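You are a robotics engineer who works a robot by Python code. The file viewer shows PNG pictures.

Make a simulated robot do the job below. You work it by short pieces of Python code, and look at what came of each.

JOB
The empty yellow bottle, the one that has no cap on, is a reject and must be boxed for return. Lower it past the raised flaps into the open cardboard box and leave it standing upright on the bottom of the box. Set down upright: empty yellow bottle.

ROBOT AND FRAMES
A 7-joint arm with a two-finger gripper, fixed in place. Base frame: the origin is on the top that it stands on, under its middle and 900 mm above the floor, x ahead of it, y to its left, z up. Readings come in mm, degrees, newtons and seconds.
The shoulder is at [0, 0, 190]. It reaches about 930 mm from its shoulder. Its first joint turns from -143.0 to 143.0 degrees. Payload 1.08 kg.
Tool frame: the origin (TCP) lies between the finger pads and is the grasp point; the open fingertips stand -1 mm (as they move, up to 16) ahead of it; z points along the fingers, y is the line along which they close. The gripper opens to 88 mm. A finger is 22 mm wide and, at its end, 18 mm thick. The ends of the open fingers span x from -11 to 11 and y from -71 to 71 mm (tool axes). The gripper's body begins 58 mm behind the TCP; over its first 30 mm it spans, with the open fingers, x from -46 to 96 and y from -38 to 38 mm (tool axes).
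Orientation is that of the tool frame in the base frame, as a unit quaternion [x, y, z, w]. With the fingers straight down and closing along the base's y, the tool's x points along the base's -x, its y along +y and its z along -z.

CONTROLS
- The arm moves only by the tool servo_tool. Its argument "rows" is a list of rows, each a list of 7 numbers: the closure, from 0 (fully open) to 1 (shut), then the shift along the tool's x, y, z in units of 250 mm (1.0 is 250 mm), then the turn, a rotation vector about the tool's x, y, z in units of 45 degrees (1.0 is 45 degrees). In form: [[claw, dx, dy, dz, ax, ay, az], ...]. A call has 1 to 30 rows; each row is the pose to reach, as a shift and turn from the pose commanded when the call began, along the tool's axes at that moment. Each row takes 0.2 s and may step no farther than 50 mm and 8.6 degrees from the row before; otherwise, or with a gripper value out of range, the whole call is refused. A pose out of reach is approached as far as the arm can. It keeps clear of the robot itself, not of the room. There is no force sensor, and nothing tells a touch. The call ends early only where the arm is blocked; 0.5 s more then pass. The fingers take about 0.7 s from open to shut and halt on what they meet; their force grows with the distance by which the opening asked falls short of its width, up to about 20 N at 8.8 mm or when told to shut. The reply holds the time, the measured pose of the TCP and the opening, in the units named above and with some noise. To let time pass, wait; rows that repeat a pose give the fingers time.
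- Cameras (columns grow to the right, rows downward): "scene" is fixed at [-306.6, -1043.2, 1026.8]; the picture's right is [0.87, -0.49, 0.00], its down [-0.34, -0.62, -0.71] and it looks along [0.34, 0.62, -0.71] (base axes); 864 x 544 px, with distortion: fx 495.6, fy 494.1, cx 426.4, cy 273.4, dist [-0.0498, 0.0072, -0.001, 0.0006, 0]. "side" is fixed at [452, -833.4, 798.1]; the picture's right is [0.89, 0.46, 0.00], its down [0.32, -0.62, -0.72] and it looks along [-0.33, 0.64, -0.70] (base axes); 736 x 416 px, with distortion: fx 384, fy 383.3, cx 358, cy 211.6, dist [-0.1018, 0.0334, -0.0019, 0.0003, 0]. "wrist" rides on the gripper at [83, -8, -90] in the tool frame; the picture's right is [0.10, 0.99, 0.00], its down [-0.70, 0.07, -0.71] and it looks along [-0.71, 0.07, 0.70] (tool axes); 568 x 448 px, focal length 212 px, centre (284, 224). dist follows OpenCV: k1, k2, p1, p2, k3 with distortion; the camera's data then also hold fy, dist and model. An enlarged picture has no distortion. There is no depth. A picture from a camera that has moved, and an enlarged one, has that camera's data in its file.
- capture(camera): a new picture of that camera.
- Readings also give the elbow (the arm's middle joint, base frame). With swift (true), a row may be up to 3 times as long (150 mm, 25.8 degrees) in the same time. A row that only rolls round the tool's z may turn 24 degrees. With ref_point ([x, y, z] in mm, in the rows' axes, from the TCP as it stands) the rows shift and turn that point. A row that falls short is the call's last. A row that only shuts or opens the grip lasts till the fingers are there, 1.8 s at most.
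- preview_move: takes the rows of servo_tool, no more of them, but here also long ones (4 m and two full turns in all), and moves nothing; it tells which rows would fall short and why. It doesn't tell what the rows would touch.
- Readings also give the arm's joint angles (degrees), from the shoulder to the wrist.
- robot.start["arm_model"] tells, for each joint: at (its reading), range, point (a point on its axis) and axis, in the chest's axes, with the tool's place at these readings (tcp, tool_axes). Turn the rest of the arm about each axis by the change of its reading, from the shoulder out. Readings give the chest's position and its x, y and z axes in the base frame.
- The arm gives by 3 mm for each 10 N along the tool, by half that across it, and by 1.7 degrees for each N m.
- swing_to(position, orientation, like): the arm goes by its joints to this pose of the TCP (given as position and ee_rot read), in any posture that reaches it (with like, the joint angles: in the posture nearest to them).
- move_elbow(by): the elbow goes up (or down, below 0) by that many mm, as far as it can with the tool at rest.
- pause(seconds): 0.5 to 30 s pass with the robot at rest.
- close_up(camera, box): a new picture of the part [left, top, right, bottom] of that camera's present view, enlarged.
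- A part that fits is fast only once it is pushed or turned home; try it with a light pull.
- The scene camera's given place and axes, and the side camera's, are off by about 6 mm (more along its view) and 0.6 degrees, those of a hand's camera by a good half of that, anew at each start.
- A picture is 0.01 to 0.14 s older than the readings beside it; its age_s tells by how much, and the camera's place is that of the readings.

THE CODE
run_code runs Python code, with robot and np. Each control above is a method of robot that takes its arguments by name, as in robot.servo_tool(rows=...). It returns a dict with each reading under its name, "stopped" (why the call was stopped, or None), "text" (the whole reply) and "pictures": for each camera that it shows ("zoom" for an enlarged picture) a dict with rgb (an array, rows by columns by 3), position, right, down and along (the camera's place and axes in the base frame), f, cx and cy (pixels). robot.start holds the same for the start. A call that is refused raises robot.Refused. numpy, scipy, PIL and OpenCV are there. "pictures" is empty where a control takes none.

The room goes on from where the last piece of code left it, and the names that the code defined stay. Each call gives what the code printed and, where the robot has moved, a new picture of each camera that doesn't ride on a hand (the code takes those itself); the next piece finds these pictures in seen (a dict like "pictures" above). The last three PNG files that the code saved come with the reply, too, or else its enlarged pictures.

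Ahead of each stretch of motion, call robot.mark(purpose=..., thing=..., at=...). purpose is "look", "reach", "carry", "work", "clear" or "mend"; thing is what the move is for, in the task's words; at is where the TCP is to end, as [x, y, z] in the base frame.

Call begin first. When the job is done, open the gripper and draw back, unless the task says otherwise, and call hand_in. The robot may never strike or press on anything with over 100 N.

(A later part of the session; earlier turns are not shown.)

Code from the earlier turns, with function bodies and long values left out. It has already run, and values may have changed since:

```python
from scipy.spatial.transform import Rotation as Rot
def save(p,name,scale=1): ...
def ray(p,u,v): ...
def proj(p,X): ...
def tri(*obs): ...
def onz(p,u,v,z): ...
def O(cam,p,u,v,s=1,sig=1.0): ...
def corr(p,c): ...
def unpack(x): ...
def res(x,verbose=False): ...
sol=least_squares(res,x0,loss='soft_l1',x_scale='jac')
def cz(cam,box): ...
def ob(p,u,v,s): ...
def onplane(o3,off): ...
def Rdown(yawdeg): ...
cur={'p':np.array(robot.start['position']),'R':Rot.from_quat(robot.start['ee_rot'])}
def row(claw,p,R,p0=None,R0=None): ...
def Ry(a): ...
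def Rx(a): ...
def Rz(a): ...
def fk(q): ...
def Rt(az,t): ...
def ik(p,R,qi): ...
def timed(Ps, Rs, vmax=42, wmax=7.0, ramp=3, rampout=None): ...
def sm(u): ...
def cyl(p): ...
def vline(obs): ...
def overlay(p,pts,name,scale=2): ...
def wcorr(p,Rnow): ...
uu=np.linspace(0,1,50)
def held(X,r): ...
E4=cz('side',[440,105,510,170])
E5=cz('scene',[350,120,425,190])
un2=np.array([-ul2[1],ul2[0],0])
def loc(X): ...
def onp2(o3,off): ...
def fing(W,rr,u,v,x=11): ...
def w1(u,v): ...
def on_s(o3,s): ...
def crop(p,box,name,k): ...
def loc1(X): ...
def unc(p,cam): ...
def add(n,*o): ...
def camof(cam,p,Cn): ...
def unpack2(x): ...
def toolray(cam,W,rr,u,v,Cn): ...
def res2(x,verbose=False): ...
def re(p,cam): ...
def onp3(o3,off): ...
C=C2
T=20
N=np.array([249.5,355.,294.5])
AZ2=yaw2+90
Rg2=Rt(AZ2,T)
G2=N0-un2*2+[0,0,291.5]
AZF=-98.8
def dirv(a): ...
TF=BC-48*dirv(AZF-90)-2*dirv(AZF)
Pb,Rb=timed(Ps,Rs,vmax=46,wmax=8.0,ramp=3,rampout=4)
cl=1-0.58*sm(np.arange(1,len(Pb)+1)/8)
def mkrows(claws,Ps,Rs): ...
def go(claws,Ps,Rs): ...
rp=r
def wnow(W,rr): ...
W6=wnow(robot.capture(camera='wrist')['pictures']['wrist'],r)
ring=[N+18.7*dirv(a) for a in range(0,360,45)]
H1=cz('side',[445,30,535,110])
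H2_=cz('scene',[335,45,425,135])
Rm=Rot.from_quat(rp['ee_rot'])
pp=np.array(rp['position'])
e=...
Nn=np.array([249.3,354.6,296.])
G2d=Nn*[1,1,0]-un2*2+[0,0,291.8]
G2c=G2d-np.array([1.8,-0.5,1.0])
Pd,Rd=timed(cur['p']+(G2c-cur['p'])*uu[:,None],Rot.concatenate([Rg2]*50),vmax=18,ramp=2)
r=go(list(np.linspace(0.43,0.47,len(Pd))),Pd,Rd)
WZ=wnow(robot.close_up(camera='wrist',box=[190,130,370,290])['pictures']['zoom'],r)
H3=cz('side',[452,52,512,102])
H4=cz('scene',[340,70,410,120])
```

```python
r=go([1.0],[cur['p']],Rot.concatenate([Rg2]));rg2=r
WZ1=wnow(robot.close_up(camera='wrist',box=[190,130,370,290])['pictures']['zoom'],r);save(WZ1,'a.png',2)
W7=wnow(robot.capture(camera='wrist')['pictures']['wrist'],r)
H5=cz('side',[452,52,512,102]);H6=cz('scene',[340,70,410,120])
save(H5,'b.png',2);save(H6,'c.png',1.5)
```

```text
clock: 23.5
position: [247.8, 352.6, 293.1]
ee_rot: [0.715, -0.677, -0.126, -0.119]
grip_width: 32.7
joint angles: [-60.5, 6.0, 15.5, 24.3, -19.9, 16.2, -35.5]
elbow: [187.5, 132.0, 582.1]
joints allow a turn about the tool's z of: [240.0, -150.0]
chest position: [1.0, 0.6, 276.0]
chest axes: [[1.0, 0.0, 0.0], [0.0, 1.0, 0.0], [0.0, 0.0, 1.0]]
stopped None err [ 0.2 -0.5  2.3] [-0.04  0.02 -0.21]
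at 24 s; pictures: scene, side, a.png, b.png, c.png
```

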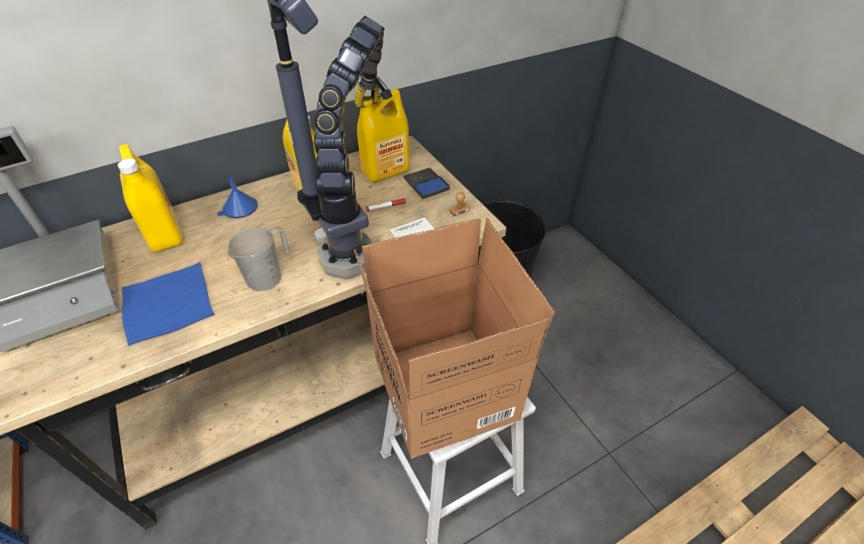

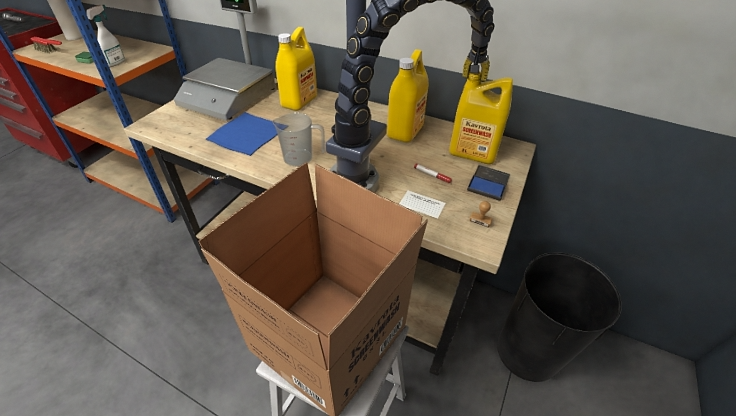

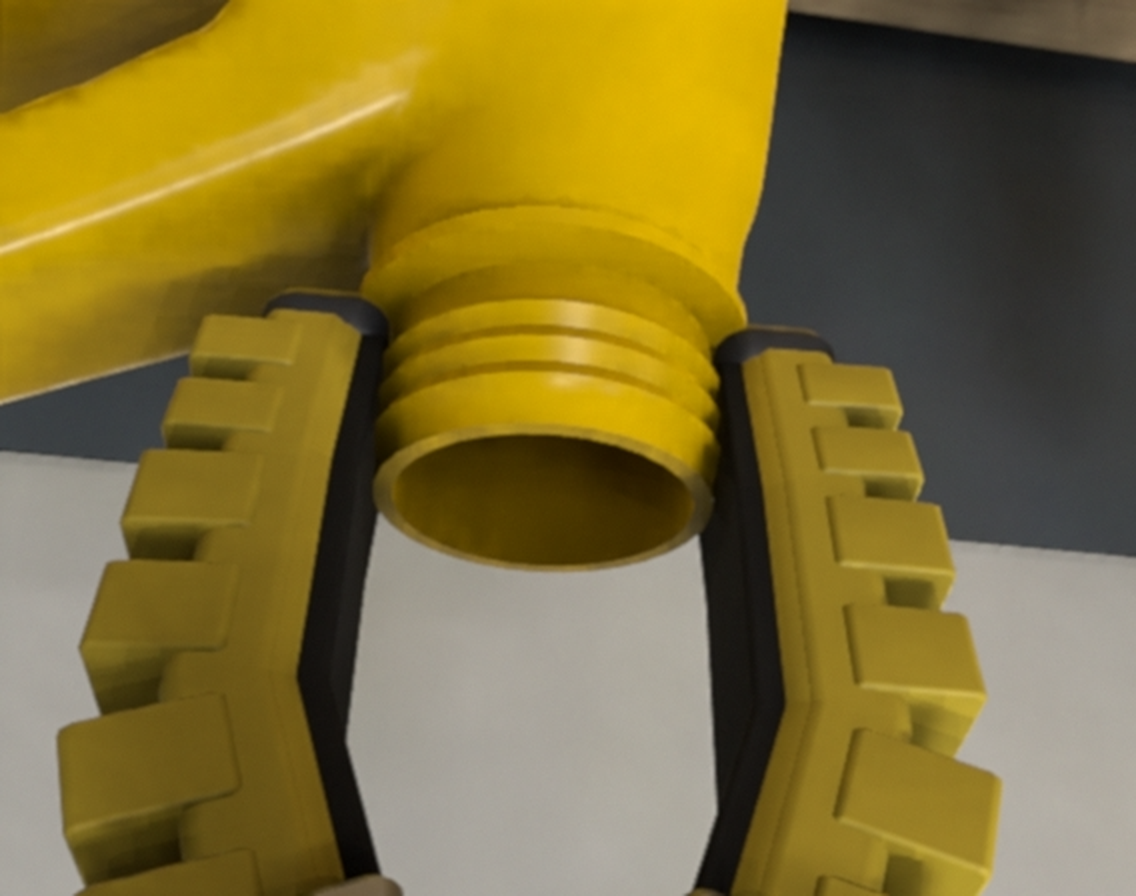

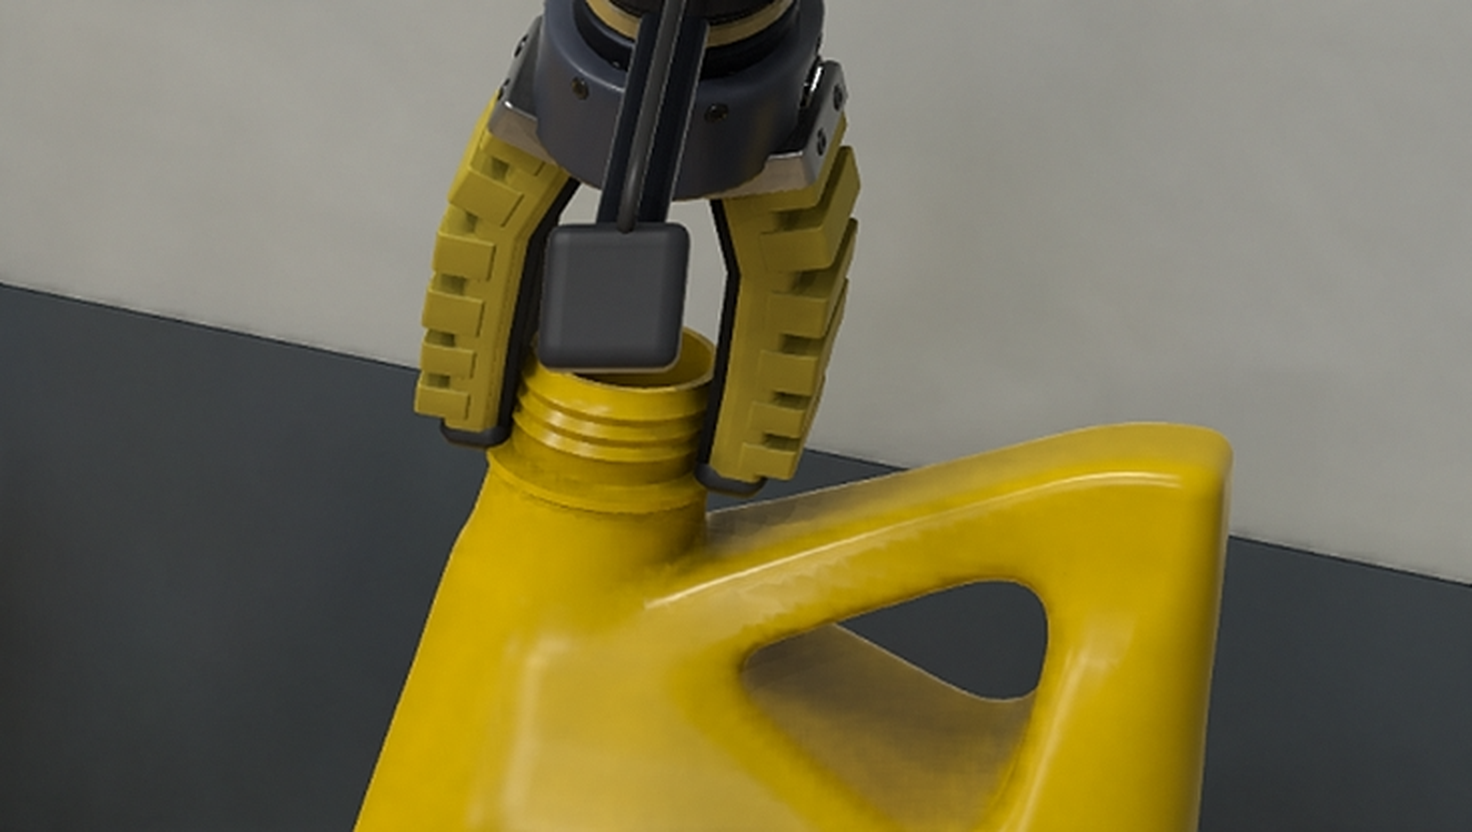

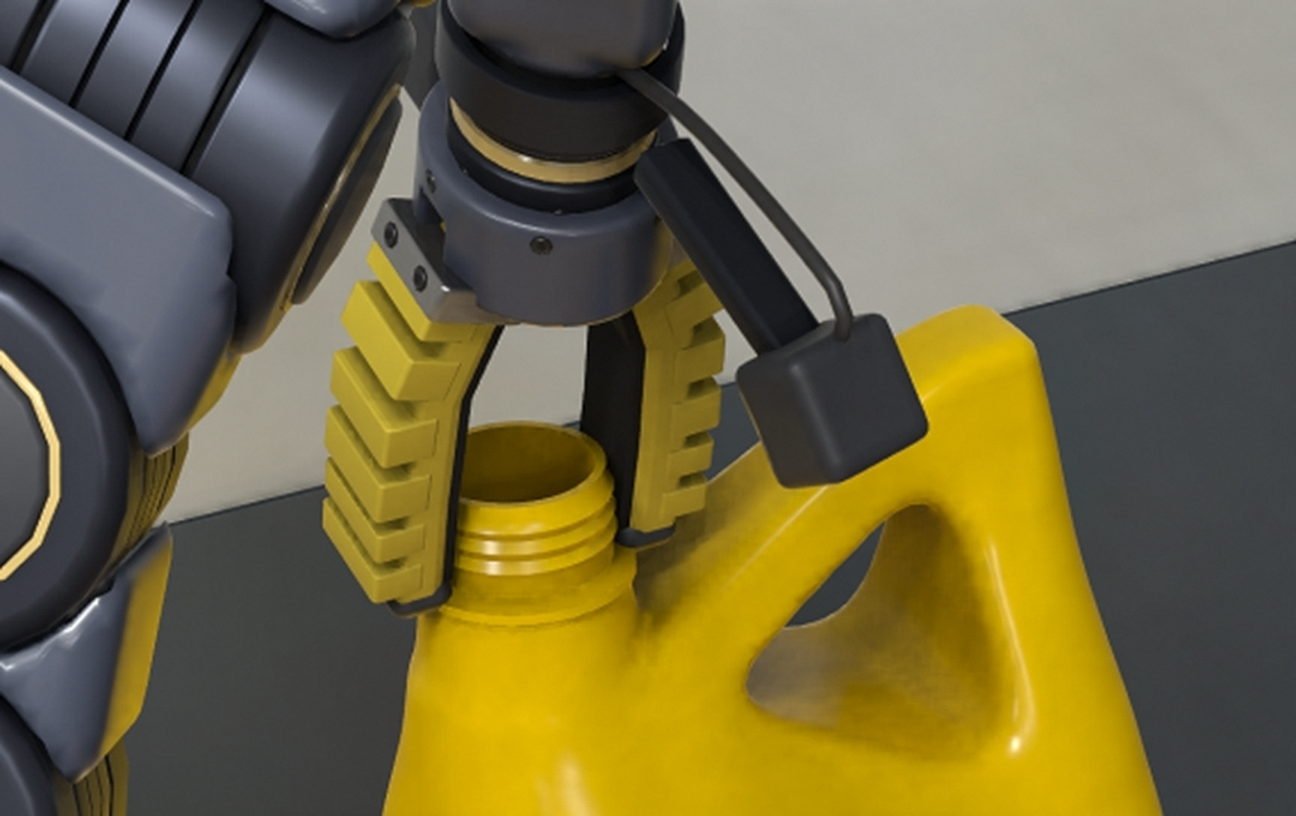

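```python
p0=cur['p'].copy()
Pl,Rl=timed(p0+np.array([0,0,38.])*uu[:,None],Rot.concatenate([Rg2]*50),vmax=14,ramp=2)
robot.mark(purpose='carry',thing='empty yellow bottle',at=[float(TF[0]),float(TF[1]),30.])
r=go(1.0,Pl,Rl);rl=r
WZ2=wnow(robot.close_up(camera='wrist',box=[190,130,370,290])['pictures']['zoom'],r);save(WZ2,'a.png',2)
W8=wnow(robot.capture(camera='wrist')['pictures']['wrist'],r)
Rg2m=Rot.from_quat(rg2['ee_rot']);pg2=np.array(rg2['position'])
def held(X,r): return np.array(r['position'])+(Rot.from_quat(r['ee_rot'])*Rg2m.inv()).apply(np.array(X)-pg2)
E4c,E5c=re2=[corr(corr(p,np.zeros(6)),np.zeros(6)) for p in (E4,E5)]
C1=unpack(sol.x)[0]
def re(p,cam):
    c=C1[cam];R=Rot.from_rotvec(-np.radians(c[3:6])).as_matrix();q=dict(p);q['position']=p['position']-c[:3]
    for k in ('right','down','along'): q[k]=R@p[k]
    return corr(q,C[cam])
E4c,E5c=re(E4,'side'),re(E5,'scene')
LAB=[tri(ob(E4c,*a,2),ob(E5c,*b,1.5))[0] for a,b in [((572,173),(510,276)),((1010,265),(847,165)),((480,601),(546,668))]];LAB.append(LAB[1]+LAB[2]-LAB[0]);print(np.array(LAB))
H7=cz('side',[430,45,540,165]);H8=cz('scene',[330,65,440,185])
overlay(H7,[held(l,r) for l in LAB],'b.png',2);overlay(H8,[held(l,r) for l in LAB],'c.png',1.5)
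```

```text
clock: 25.0
position: [249.0, 354.2, 331.4]
ee_rot: [0.716, -0.677, -0.126, -0.118]
grip_width: 32.4
joint angles: [-62.4, 5.1, 15.2, 22.6, -18.6, 19.1, -35.6]
elbow: [177.4, 124.9, 602.7]
joints allow a turn about the tool's z of: [240.0, -150.0]
chest position: [1.0, 0.6, 276.0]
chest axes: [[1.0, 0.0, 0.0], [0.0, 1.0, 0.0], [0.0, 0.0, 1.0]]
stopped None err [1.4 1.1 2.6] [-0.13  0.09 -0.12]
[[246.5 302.9 159.1]
 [358.3 309.3 159.8]
 [247.3 302.4  24.9]
 [359.1 308.8  25.6]]
at 25 s; pictures: scene, side, a.png, b.png, c.png
```

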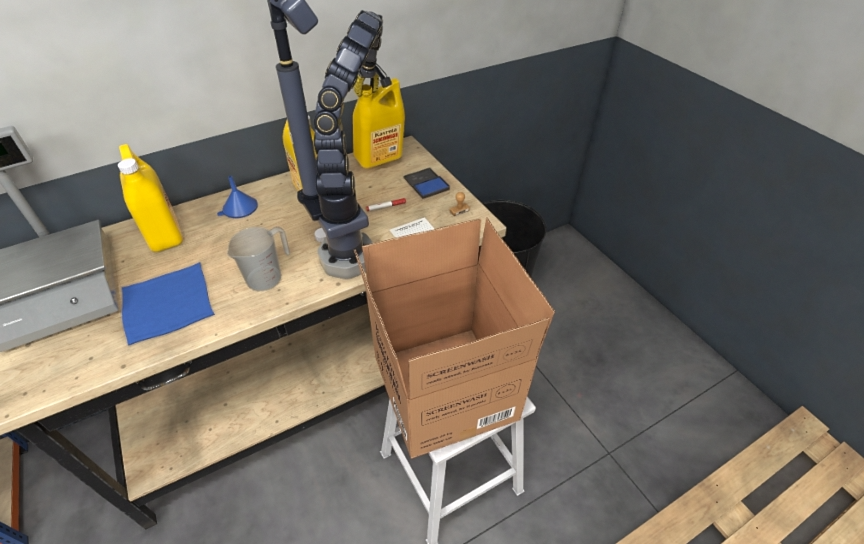

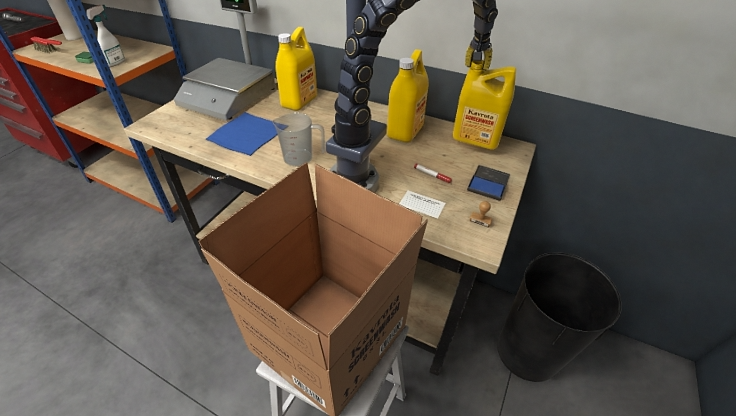

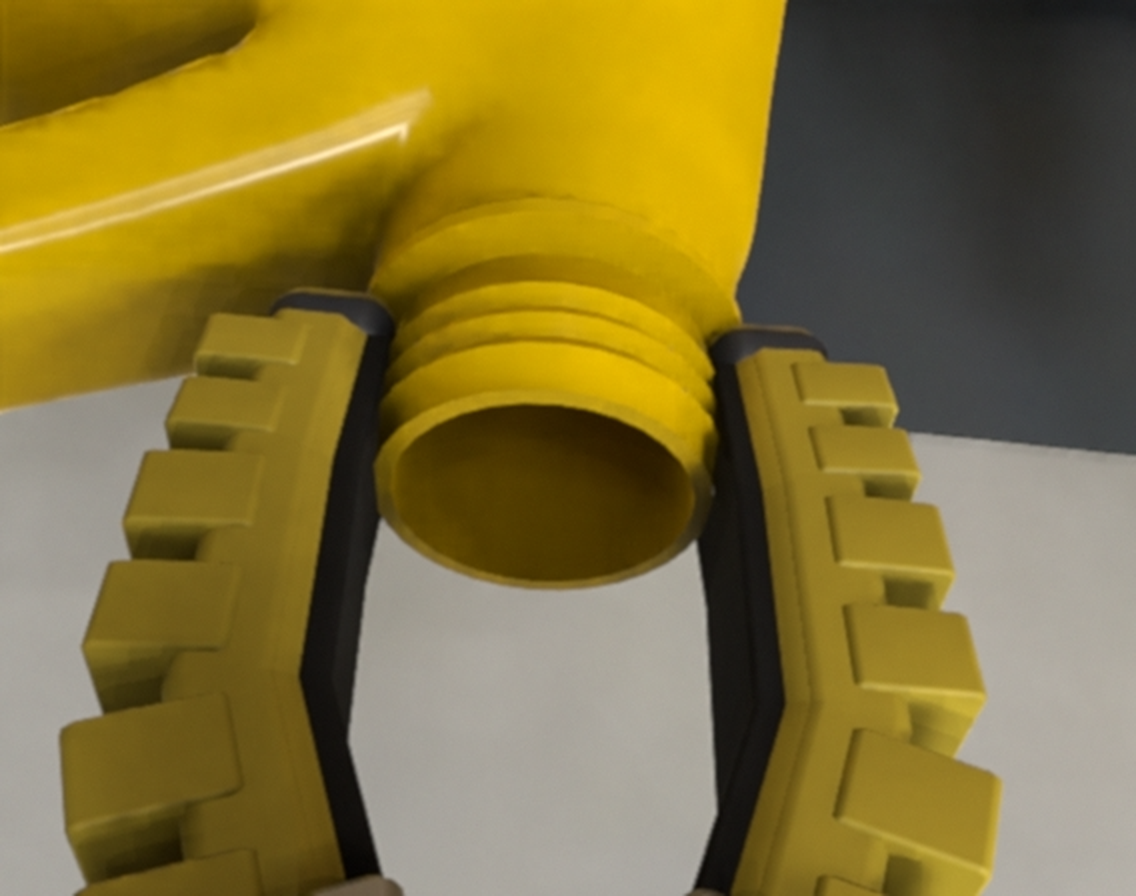

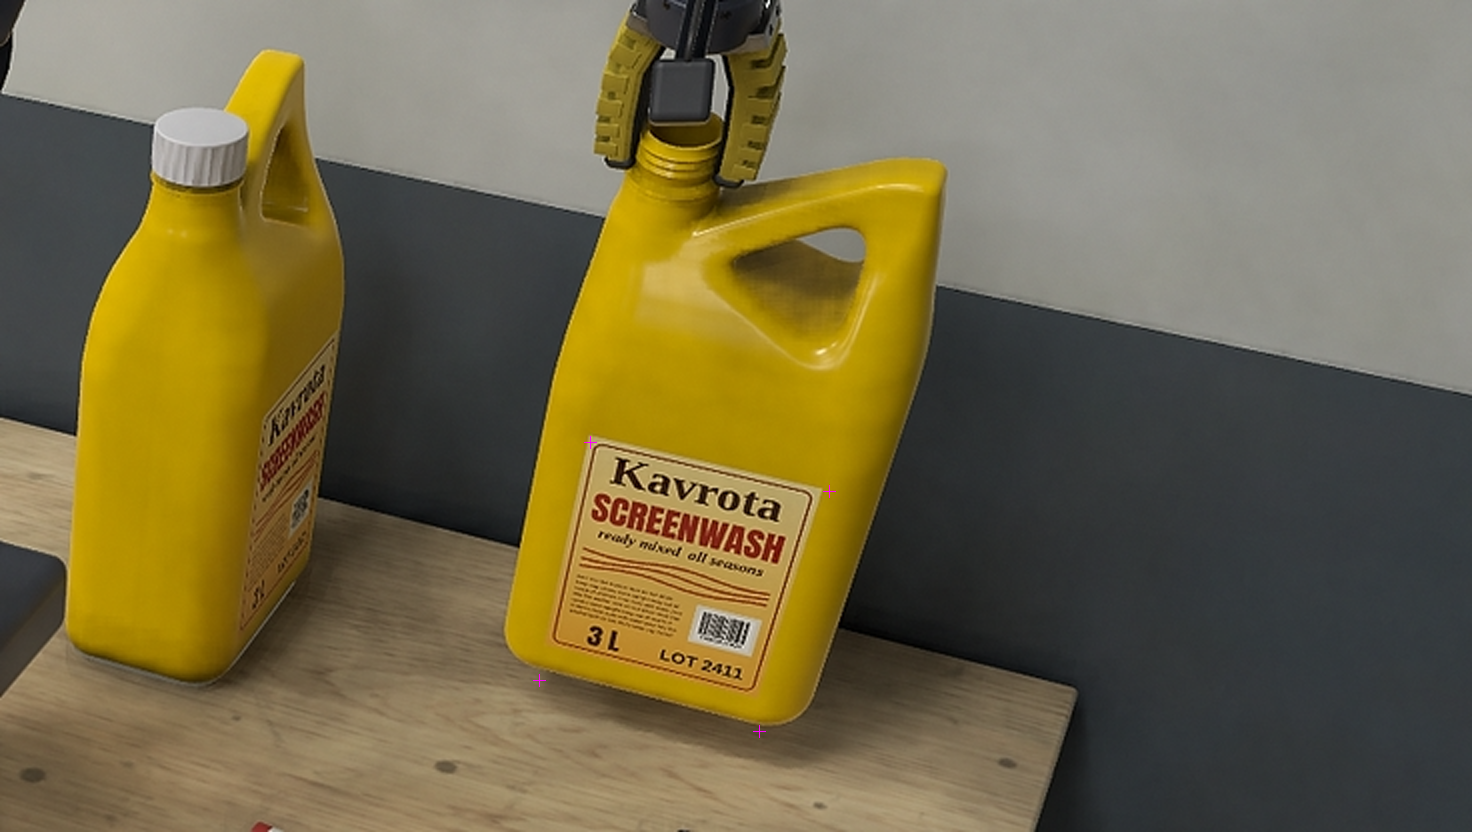

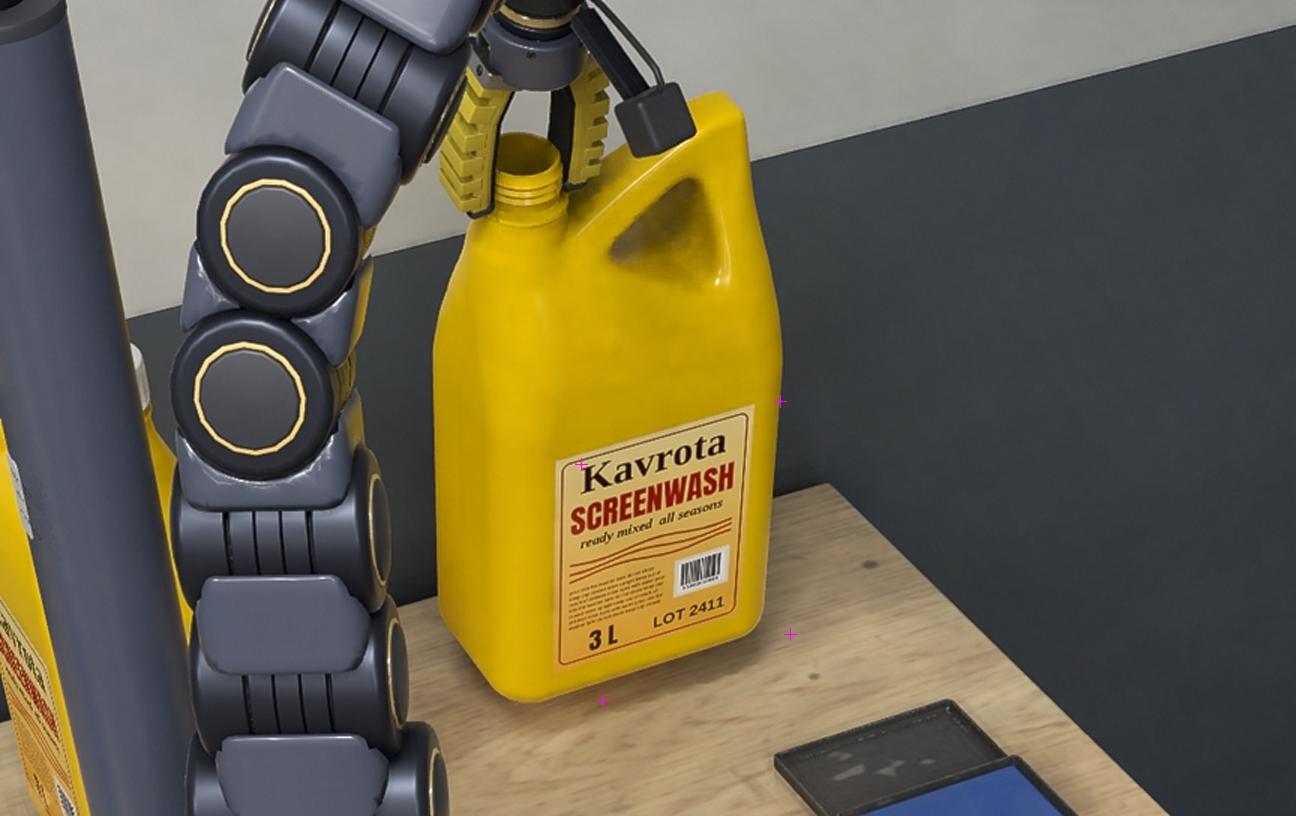

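```python
def kabsch(A,B):
    A=np.array(A);B=np.array(B);R,_=Rot.align_vectors(B-B.mean(0),A-A.mean(0));return R,B.mean(0)-R.apply(A.mean(0))
now=[tri(ob(H7,*a,2),ob(H8,*b,1.5)) for a,b in [((589,436),(555,461)),((823,489),(755,405)),((545,645),(554,674))]]
print(now)
Rb_,tb_=kabsch(LAB[:3],[n[0] for n in now]);print('rot',np.degrees(Rb_.as_rotvec()).round(1),'mouth',(Rb_.apply(Nn)+tb_).round(1),held(Nn,rl).round(1))
r=robot.pause(seconds=2);print(r['text'])
WZ3=wnow(robot.close_up(camera='wrist',box=[190,130,370,290])['pictures']['zoom'],r);save(WZ3,'a.png',2)
H9=cz('side',[430,45,540,165]);H10=cz('scene',[330,65,440,185])
overlay(H9,[n[0] for n in now],'b.png',2);overlay(H10,[n[0] for n in now],'c.png',1.5)
```

```text
[(array([242.6, 325.4, 189.8]), [0.2, 0.2]), (array([354.9, 330.1, 188. ]), [0.2, 0.2]), (array([239.9, 346.7,  56.9]), [0.1, 0.1])]
rot [ 9.3  1.6 -0.9] mouth [250.3 354.2 332.9] [250.5 356.2 334.3]
clock: 27.0
position: [249.0, 354.2, 331.3]
ee_rot: [0.716, -0.677, -0.126, -0.118]
grip_width: 32.4
joint angles: [-62.4, 5.1, 15.2, 22.6, -18.6, 19.1, -35.6]
elbow: [177.4, 124.9, 602.7]
chest position: [1.0, 0.6, 276.0]
chest axes: [[1.0, 0.0, 0.0], [0.0, 1.0, 0.0], [0.0, 0.0, 1.0]]
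at 27 s; pictures: scene, side, a.png, b.png, c.png
```

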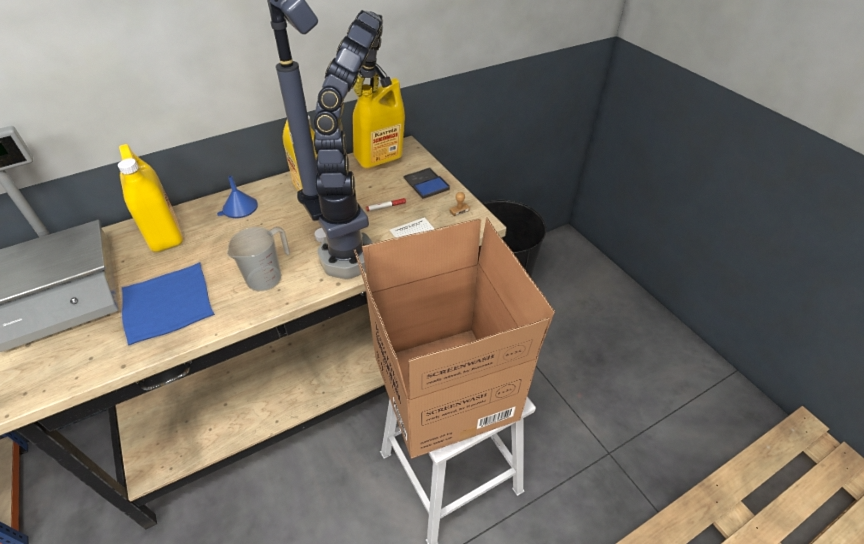

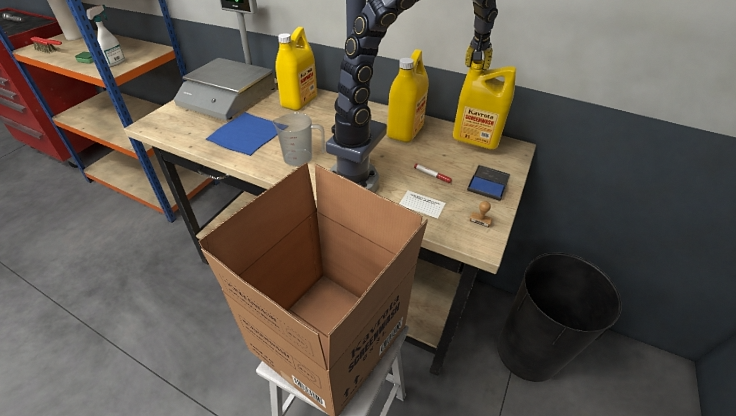

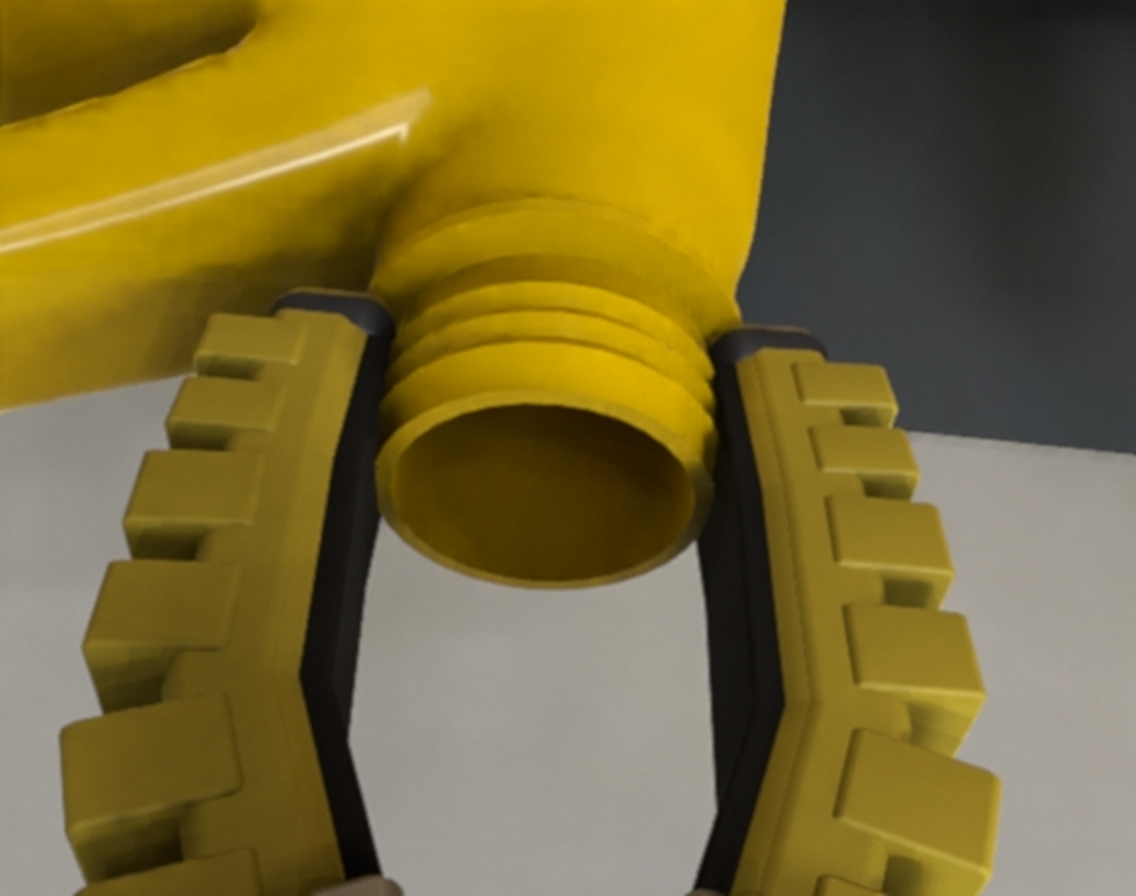

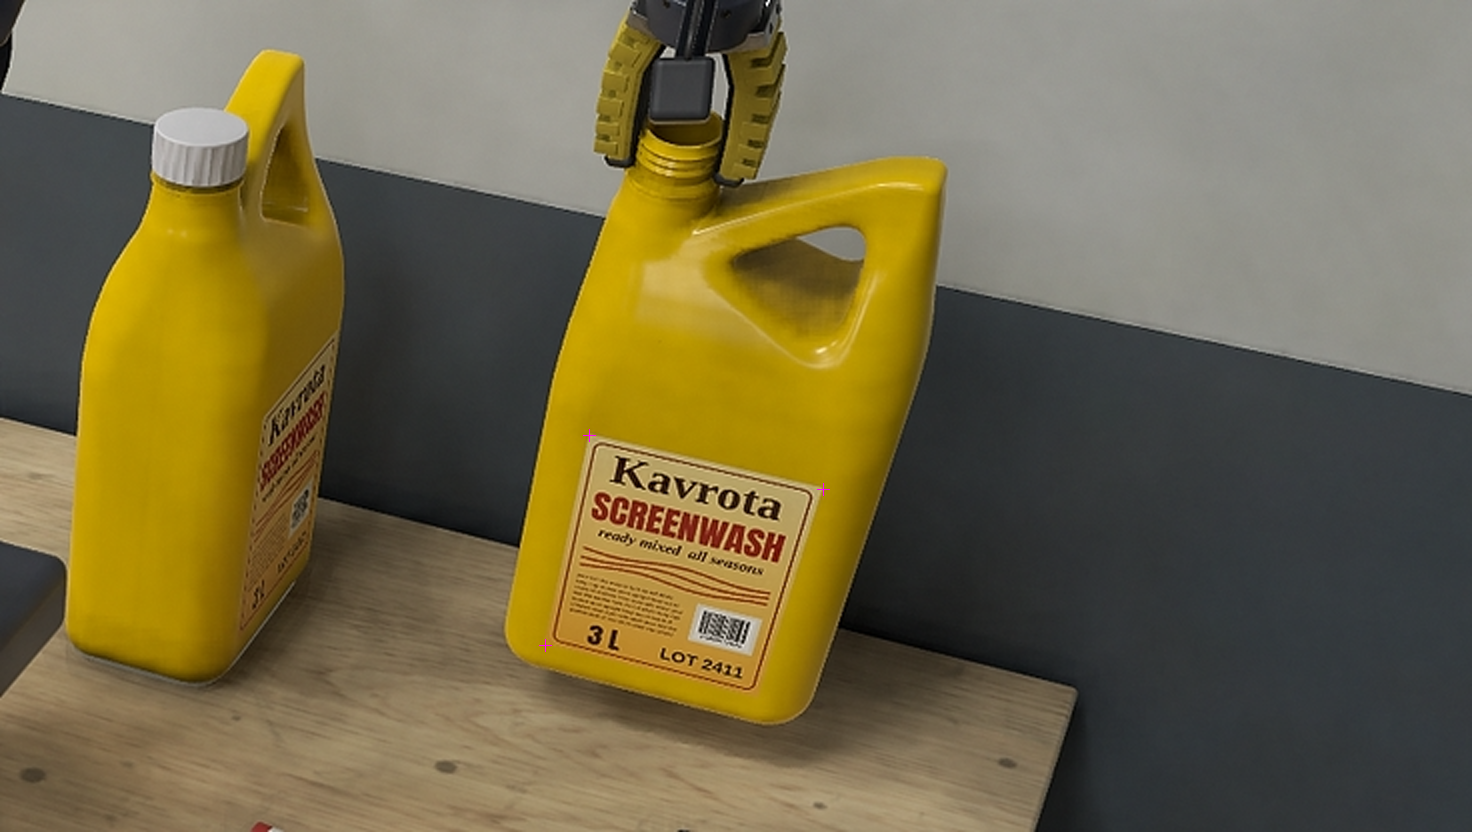

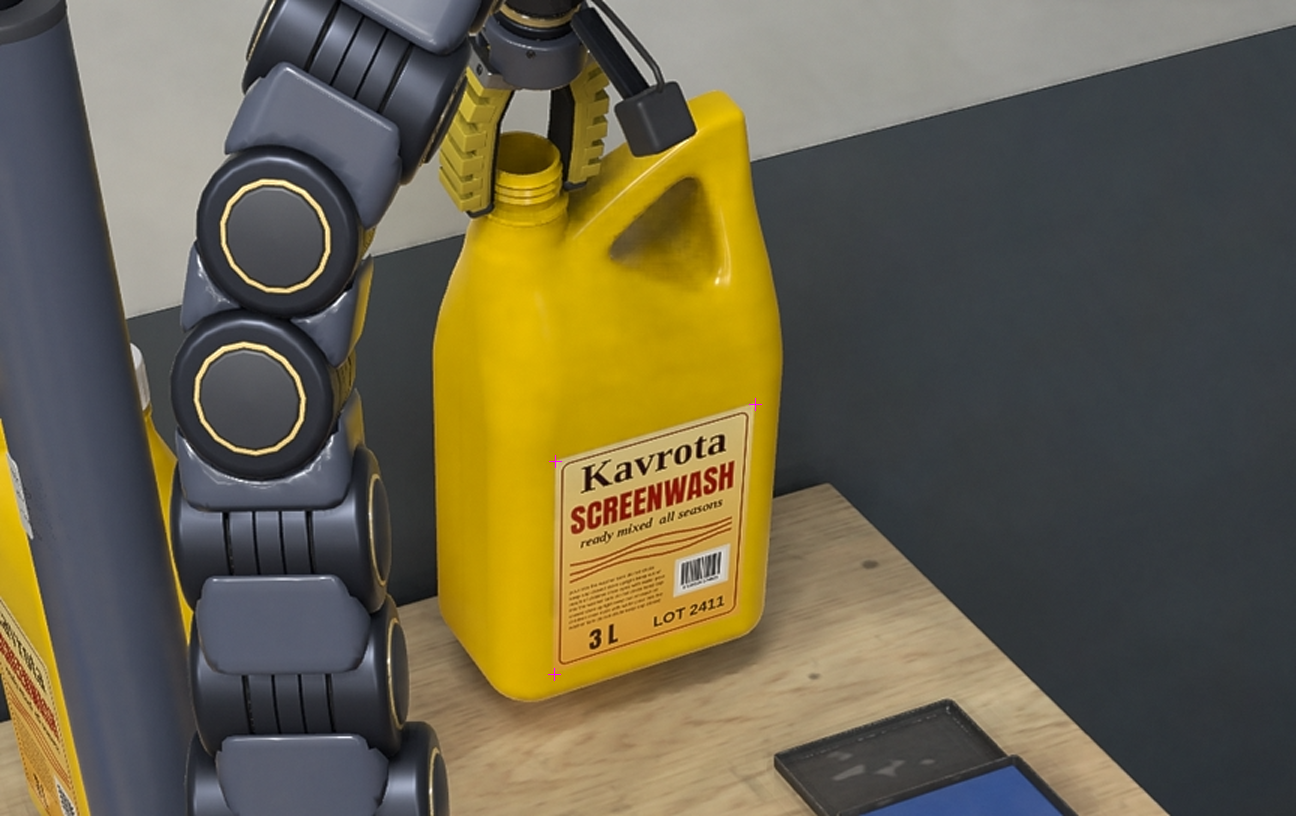

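```python
u=np.linspace(0,1,601)
r0,a0,z0=cyl(cur['p']);r1,a1,_=cyl(TF)
aa=a0+(a1-a0)*u;rr=r0+(r1-r0)*sm(u/0.6)
w=np.clip(u/0.55,0,1);zz=z0+(541-z0)*(1-(1-w)**2)
k=np.clip((u-0.95)/0.05,0,1);zz=zz-22*(1-np.sqrt(1-k**2*0.999))
PsC=np.stack([rr*np.cos(np.radians(aa)),rr*np.sin(np.radians(aa)),zz],1)
RsC=Rot.concatenate([Rt(AZ2+(AZF-AZ2)*x,T) for x in u])
i=170
P1,R1=timed(PsC[:i+1],RsC[:i+1],vmax=34,wmax=6,ramp=4)
P2_,R2_=timed(PsC[i:],RsC[i:],vmax=34,wmax=6.2,ramp=4,rampout=5)
print(len(P1),P1[-1].round(0),len(P2_),P2_.round(0).tolist())
pv=robot.preview_move(rows=mkrows(1,list(P1)+list(P2_[1::2]),list(R1)+list(R2_[1::2])));print(pv['text'])
if pv['text'].startswith('every'):
    robot.mark(purpose='carry',thing='empty yellow bottle',at=[float(TF[0]),float(TF[1]),32.])
    r=go(1.0,P1,R1)
    WZ4=wnow(robot.close_up(camera='wrist',box=[190,130,370,290])['pictures']['zoom'],r);save(WZ4,'a.png',2)
```

```text
13 [401. 149. 491.] 26 [[402.0, 143.0, 493.0], [407.0, 128.0, 500.0], [413.0, 105.0, 508.0], [418.0, 77.0, 517.0], [422.0, 48.0, 524.0], [424.0, 20.0, 531.0], [424.0, -9.0, 535.0], [422.0, -37.0, 539.0], [418.0, -66.0, 540.0], [412.0, -94.0, 541.0], [405.0, -121.0, 541.0], [395.0, -148.0, 541.0], [385.0, -175.0, 541.0], [372.0, -200.0, 541.0], [357.0, -225.0, 541.0], [341.0, -249.0, 541.0], [324.0, -271.0, 541.0], [305.0, -292.0, 541.0], [284.0, -312.0, 541.0], [263.0, -331.0, 541.0], [240.0, -348.0, 541.0], [216.0, -363.0, 541.0], [194.0, -375.0, 540.0], [175.0, -384.0, 534.0], [165.0, -389.0, 525.0], [164.0, -389.0, 520.0]]
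every row is in reach
clock: 30.0
position: [400.9, 149.6, 492.7]
ee_rot: [-0.326, 0.929, 0.055, 0.164]
grip_width: 32.1
joint angles: [-44.2, 3.9, 13.8, 12.8, -25.3, 31.1, -12.0]
elbow: [177.9, 20.0, 659.7]
joints allow a turn about the tool's z of: [190.0, -160.0]
chest position: [1.0, 0.6, 276.0]
chest axes: [[1.0, 0.0, 0.0], [0.0, 1.0, 0.0], [0.0, 0.0, 1.0]]
stopped None err [0.4 1.  1.6] [-0.26 -0.11 -0.28]
at 30 s; pictures: scene, side, a.png
```

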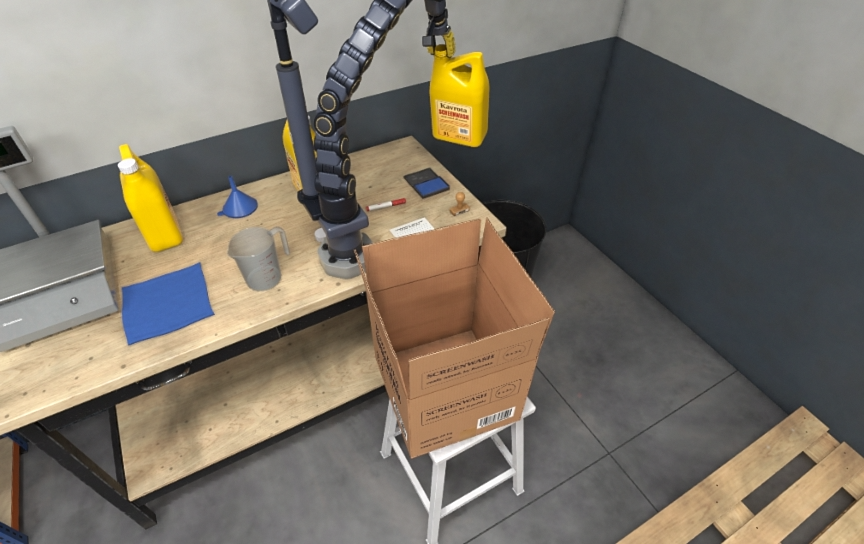

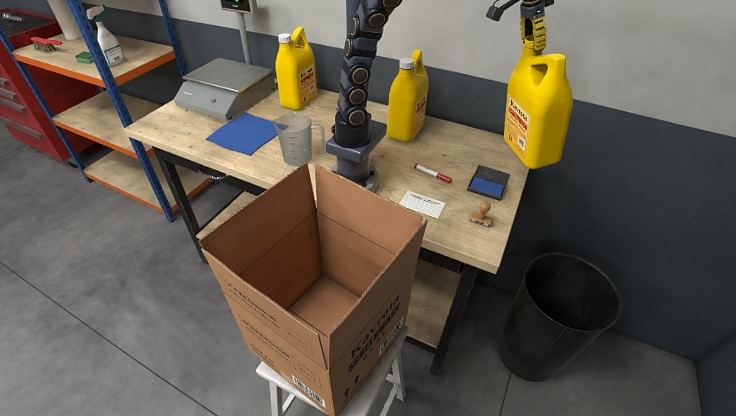

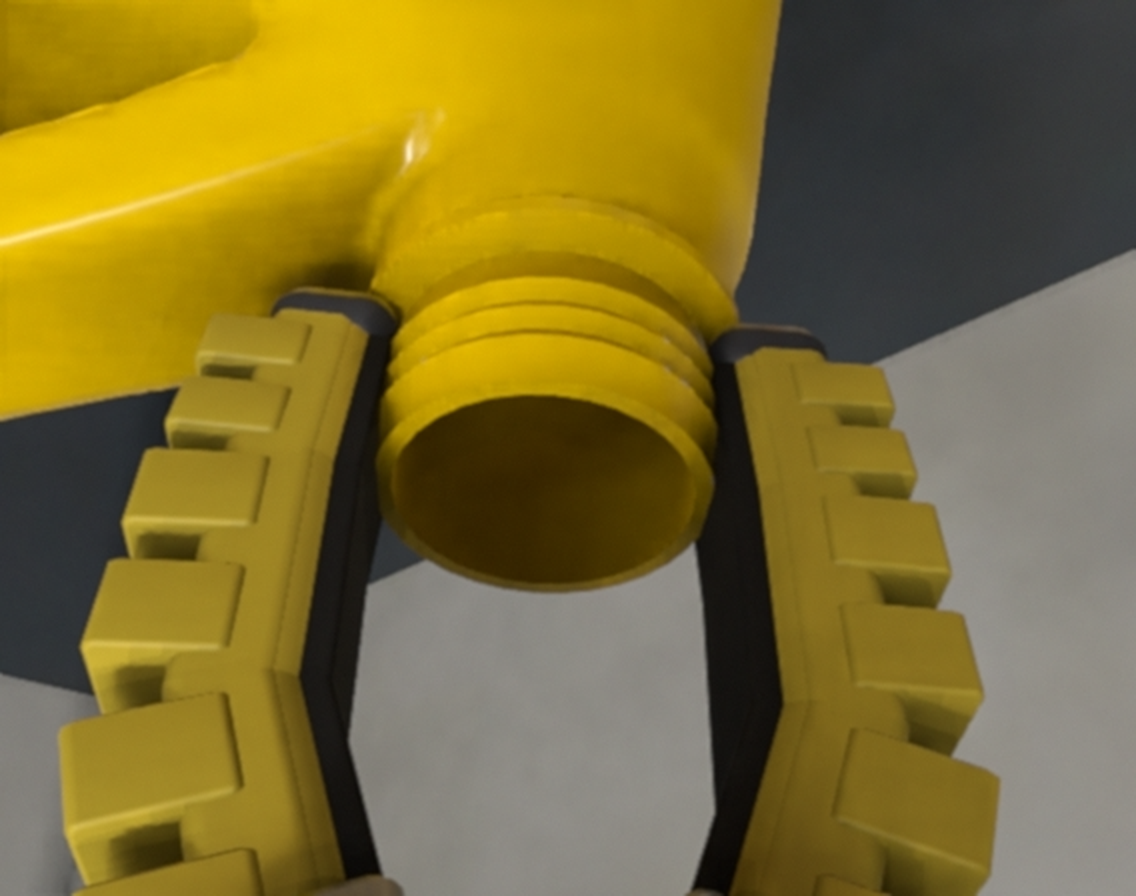

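```python
robot.mark(purpose='carry',thing='empty yellow bottle',at=[float(TF[0]),float(TF[1]),32.])
r=go(1.0,P2_,R2_);rh2=r
WZ5=wnow(robot.close_up(camera='wrist',box=[190,130,370,290])['pictures']['zoom'],r);save(WZ5,'a.png',2)
W9=wnow(robot.capture(camera='wrist')['pictures']['wrist'],r)
J1=cz('side',[200,70,400,280]);J2=cz('scene',[390,130,560,330])
save(J1,'b.png',2);save(J2,'c.png',1.5)
```

```text
clock: 35.8
position: [163.7, -389.6, 520.0]
ee_rot: [0.749, 0.639, -0.133, 0.112]
grip_width: 32.1
joint angles: [0.3, 2.4, 21.4, 6.2, -74.1, 37.6, 39.6]
elbow: [74.6, -168.2, 649.0]
joints allow a turn about the tool's z of: [130.0, -210.0]
chest position: [1.0, 0.6, 276.0]
chest axes: [[1.0, 0.0, 0.0], [0.0, 1.0, 0.0], [0.0, 0.0, 1.0]]
stopped None err [-0.  -0.2  0.3] [-0.01  0.13 -0.28]
at 36 s; pictures: scene, side, a.png, b.png, c.png
```

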